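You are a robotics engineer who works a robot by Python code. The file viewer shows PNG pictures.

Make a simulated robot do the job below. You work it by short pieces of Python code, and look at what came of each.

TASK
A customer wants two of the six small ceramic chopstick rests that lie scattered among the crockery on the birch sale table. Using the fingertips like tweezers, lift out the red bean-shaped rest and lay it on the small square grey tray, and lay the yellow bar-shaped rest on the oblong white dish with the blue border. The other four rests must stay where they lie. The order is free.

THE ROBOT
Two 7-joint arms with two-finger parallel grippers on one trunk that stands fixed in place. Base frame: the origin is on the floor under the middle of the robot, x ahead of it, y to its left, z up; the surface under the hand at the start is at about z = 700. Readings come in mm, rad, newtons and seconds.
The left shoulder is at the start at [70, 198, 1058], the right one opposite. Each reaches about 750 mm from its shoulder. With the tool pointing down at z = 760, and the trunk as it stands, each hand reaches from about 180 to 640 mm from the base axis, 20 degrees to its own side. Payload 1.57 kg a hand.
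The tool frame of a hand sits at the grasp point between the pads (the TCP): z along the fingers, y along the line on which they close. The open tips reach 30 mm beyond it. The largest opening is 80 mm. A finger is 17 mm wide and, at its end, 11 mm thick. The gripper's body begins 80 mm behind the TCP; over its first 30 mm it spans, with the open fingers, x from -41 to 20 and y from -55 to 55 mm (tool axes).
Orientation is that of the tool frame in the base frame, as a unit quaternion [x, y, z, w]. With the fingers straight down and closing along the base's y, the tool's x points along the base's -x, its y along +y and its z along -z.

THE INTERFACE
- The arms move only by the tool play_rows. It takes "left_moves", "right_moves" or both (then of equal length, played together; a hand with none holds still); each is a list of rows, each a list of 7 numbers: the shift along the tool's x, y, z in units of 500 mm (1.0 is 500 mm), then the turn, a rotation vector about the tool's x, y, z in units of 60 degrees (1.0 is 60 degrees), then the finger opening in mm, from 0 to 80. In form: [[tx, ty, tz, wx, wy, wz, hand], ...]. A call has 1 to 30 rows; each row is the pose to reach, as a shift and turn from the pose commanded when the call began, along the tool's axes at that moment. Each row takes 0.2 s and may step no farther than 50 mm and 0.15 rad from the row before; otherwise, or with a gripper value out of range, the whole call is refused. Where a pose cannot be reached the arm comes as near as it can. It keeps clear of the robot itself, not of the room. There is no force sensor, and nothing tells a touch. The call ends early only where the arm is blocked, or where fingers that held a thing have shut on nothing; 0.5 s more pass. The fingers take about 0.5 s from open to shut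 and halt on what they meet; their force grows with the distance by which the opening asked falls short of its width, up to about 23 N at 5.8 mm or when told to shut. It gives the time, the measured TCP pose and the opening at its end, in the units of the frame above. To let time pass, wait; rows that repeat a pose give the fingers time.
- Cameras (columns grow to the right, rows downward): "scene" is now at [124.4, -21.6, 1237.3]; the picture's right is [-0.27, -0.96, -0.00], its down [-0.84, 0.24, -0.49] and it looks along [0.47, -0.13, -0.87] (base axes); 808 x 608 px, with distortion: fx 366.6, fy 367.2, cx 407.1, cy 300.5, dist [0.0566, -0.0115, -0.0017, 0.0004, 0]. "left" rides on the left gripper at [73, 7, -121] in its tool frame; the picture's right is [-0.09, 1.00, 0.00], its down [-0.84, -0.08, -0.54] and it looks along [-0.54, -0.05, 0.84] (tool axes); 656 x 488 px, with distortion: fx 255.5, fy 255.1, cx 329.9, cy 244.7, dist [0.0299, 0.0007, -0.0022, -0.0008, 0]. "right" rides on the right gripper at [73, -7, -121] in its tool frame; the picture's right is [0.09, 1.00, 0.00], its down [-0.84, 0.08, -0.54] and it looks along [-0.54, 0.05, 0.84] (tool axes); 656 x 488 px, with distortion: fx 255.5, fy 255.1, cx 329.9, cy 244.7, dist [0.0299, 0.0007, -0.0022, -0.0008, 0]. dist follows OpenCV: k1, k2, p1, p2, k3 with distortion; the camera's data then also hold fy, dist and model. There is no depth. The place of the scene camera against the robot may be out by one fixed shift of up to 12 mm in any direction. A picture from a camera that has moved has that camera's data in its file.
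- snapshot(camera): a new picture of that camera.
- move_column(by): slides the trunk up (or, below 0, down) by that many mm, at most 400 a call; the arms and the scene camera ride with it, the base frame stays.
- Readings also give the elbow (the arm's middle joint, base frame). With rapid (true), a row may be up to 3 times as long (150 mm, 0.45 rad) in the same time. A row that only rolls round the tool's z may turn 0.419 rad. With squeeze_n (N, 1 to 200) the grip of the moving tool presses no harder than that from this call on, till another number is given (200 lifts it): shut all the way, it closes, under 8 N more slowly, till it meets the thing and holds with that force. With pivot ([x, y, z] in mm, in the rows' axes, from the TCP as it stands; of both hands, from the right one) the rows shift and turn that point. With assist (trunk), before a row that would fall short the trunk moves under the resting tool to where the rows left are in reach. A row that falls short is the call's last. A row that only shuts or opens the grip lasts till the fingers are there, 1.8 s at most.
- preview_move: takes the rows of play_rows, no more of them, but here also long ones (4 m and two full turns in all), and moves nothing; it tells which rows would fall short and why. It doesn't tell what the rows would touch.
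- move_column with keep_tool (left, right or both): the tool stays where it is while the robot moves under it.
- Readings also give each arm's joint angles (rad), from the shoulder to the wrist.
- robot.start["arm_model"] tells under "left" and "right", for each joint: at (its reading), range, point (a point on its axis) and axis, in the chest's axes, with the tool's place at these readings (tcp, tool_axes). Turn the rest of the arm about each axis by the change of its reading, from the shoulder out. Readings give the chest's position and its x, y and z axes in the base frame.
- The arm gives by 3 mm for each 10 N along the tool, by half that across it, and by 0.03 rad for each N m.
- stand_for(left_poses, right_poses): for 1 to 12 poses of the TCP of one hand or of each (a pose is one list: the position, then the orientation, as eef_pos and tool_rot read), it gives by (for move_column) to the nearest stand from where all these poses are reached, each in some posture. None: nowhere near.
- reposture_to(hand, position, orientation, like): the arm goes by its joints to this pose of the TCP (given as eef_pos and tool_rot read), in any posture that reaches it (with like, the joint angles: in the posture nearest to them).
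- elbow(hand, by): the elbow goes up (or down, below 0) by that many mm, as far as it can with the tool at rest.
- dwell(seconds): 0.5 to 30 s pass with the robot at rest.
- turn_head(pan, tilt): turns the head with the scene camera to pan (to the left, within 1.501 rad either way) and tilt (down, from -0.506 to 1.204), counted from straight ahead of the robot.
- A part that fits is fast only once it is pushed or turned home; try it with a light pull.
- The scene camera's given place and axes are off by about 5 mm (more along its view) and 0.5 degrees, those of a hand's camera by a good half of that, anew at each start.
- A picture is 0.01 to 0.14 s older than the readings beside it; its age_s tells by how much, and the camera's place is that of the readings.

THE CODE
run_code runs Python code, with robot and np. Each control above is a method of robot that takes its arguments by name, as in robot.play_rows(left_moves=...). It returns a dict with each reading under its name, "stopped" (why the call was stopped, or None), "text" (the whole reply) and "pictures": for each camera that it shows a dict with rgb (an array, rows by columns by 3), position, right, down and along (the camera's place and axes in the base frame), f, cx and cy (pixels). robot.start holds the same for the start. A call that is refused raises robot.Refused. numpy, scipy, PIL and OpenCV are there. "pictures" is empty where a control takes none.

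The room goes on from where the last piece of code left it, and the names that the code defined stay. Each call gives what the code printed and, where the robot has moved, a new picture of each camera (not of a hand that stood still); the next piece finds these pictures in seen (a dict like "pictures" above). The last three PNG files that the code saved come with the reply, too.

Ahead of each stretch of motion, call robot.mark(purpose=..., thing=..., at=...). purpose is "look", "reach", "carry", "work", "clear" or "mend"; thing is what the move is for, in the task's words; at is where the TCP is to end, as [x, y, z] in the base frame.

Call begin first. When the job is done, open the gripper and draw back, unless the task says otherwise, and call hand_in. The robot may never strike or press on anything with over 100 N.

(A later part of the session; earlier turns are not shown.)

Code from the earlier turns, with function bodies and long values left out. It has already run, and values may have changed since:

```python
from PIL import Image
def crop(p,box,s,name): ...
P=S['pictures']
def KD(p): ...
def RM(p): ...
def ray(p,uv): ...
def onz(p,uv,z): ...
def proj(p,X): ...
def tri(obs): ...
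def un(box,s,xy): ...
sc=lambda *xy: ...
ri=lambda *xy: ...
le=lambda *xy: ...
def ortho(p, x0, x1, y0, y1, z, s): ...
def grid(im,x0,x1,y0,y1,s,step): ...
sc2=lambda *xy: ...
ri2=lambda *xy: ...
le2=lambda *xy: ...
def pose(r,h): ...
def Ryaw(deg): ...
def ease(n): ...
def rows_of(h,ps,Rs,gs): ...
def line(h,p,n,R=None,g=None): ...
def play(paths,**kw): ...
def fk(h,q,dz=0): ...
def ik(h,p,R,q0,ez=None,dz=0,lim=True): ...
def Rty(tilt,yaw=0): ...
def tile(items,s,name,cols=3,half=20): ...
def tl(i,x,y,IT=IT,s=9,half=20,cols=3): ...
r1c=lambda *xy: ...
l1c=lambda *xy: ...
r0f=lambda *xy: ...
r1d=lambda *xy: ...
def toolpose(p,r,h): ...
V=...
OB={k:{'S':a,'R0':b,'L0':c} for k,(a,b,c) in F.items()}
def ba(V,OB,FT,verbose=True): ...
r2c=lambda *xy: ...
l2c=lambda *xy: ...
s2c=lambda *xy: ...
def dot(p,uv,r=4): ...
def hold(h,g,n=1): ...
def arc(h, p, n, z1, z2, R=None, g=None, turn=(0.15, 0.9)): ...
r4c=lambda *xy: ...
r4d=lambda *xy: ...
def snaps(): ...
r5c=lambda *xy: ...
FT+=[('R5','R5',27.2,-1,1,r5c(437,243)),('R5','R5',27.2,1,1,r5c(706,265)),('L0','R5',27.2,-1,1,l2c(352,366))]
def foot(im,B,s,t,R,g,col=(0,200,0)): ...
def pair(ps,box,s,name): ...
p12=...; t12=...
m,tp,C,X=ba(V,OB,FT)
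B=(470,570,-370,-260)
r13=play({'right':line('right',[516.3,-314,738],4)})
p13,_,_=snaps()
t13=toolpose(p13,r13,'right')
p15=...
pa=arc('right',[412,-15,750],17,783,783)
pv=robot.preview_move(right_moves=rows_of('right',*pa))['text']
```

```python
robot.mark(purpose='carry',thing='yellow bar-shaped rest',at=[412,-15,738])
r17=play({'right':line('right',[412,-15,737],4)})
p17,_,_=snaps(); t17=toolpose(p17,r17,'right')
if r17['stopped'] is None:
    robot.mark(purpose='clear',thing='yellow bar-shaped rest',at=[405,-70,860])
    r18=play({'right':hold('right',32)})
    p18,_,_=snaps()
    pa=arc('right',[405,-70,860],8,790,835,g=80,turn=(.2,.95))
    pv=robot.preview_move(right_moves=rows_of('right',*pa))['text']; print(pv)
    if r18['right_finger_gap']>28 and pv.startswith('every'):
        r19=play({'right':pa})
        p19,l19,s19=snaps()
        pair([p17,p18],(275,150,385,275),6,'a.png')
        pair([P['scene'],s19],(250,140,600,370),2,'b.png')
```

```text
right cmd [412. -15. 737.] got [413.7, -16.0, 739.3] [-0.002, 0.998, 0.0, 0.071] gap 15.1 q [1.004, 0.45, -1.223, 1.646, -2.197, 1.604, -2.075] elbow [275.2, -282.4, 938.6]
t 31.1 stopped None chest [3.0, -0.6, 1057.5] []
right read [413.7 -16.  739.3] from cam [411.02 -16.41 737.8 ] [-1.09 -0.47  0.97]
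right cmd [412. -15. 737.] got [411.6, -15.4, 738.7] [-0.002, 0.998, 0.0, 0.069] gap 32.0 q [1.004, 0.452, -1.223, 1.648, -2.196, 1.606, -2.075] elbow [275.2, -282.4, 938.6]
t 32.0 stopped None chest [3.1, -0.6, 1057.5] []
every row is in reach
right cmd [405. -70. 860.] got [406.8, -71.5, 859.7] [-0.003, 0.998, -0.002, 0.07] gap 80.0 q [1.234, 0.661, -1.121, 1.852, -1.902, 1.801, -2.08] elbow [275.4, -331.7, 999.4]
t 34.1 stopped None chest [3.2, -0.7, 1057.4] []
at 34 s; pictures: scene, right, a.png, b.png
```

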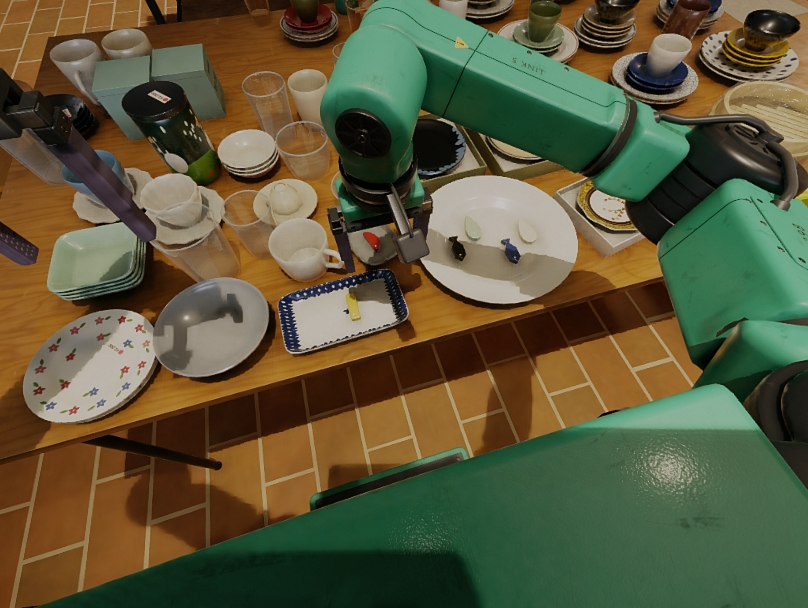

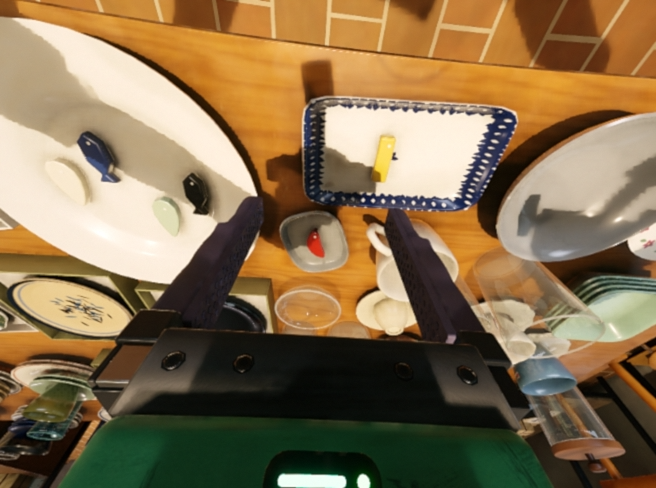

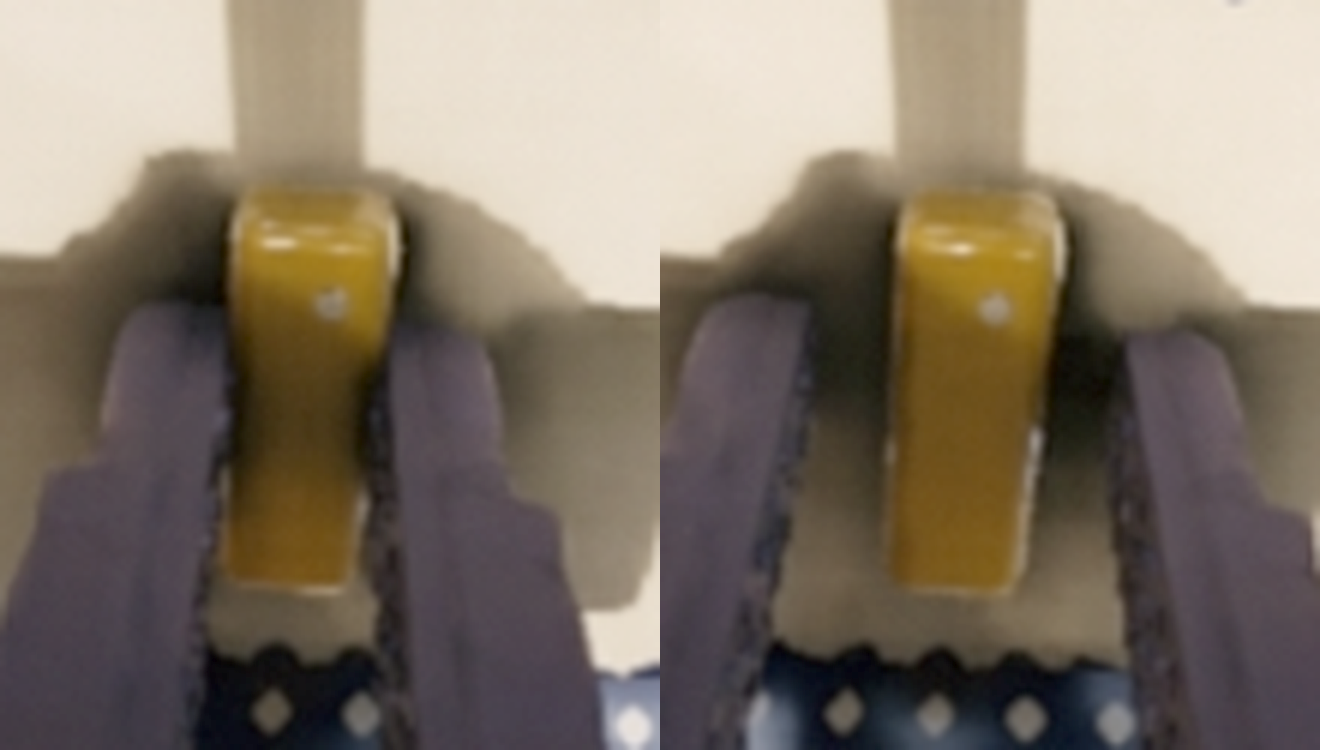

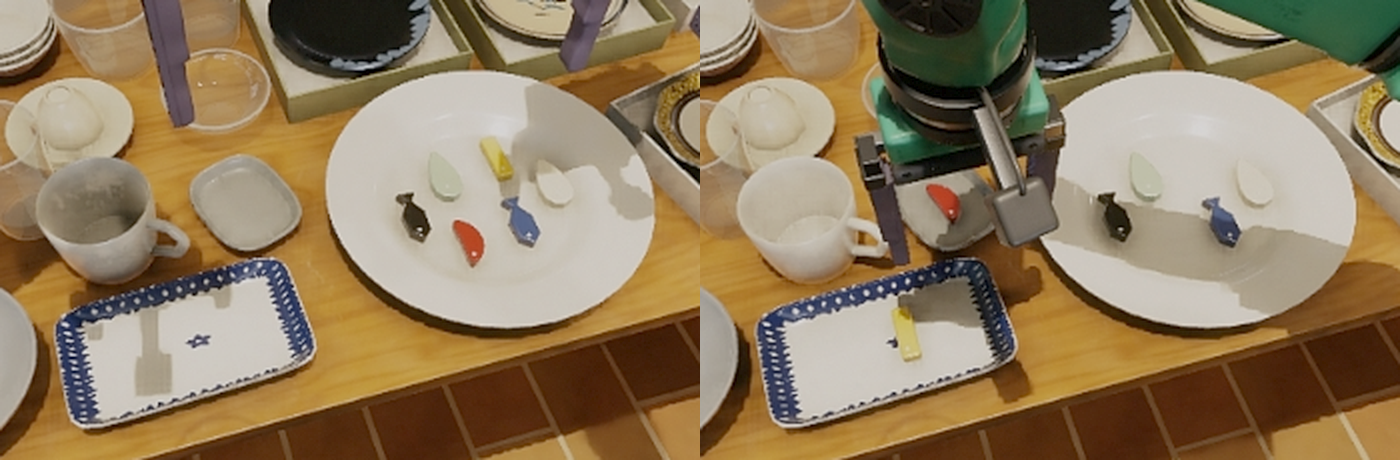

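Request:
hand_in()

```text
Handed in.
```

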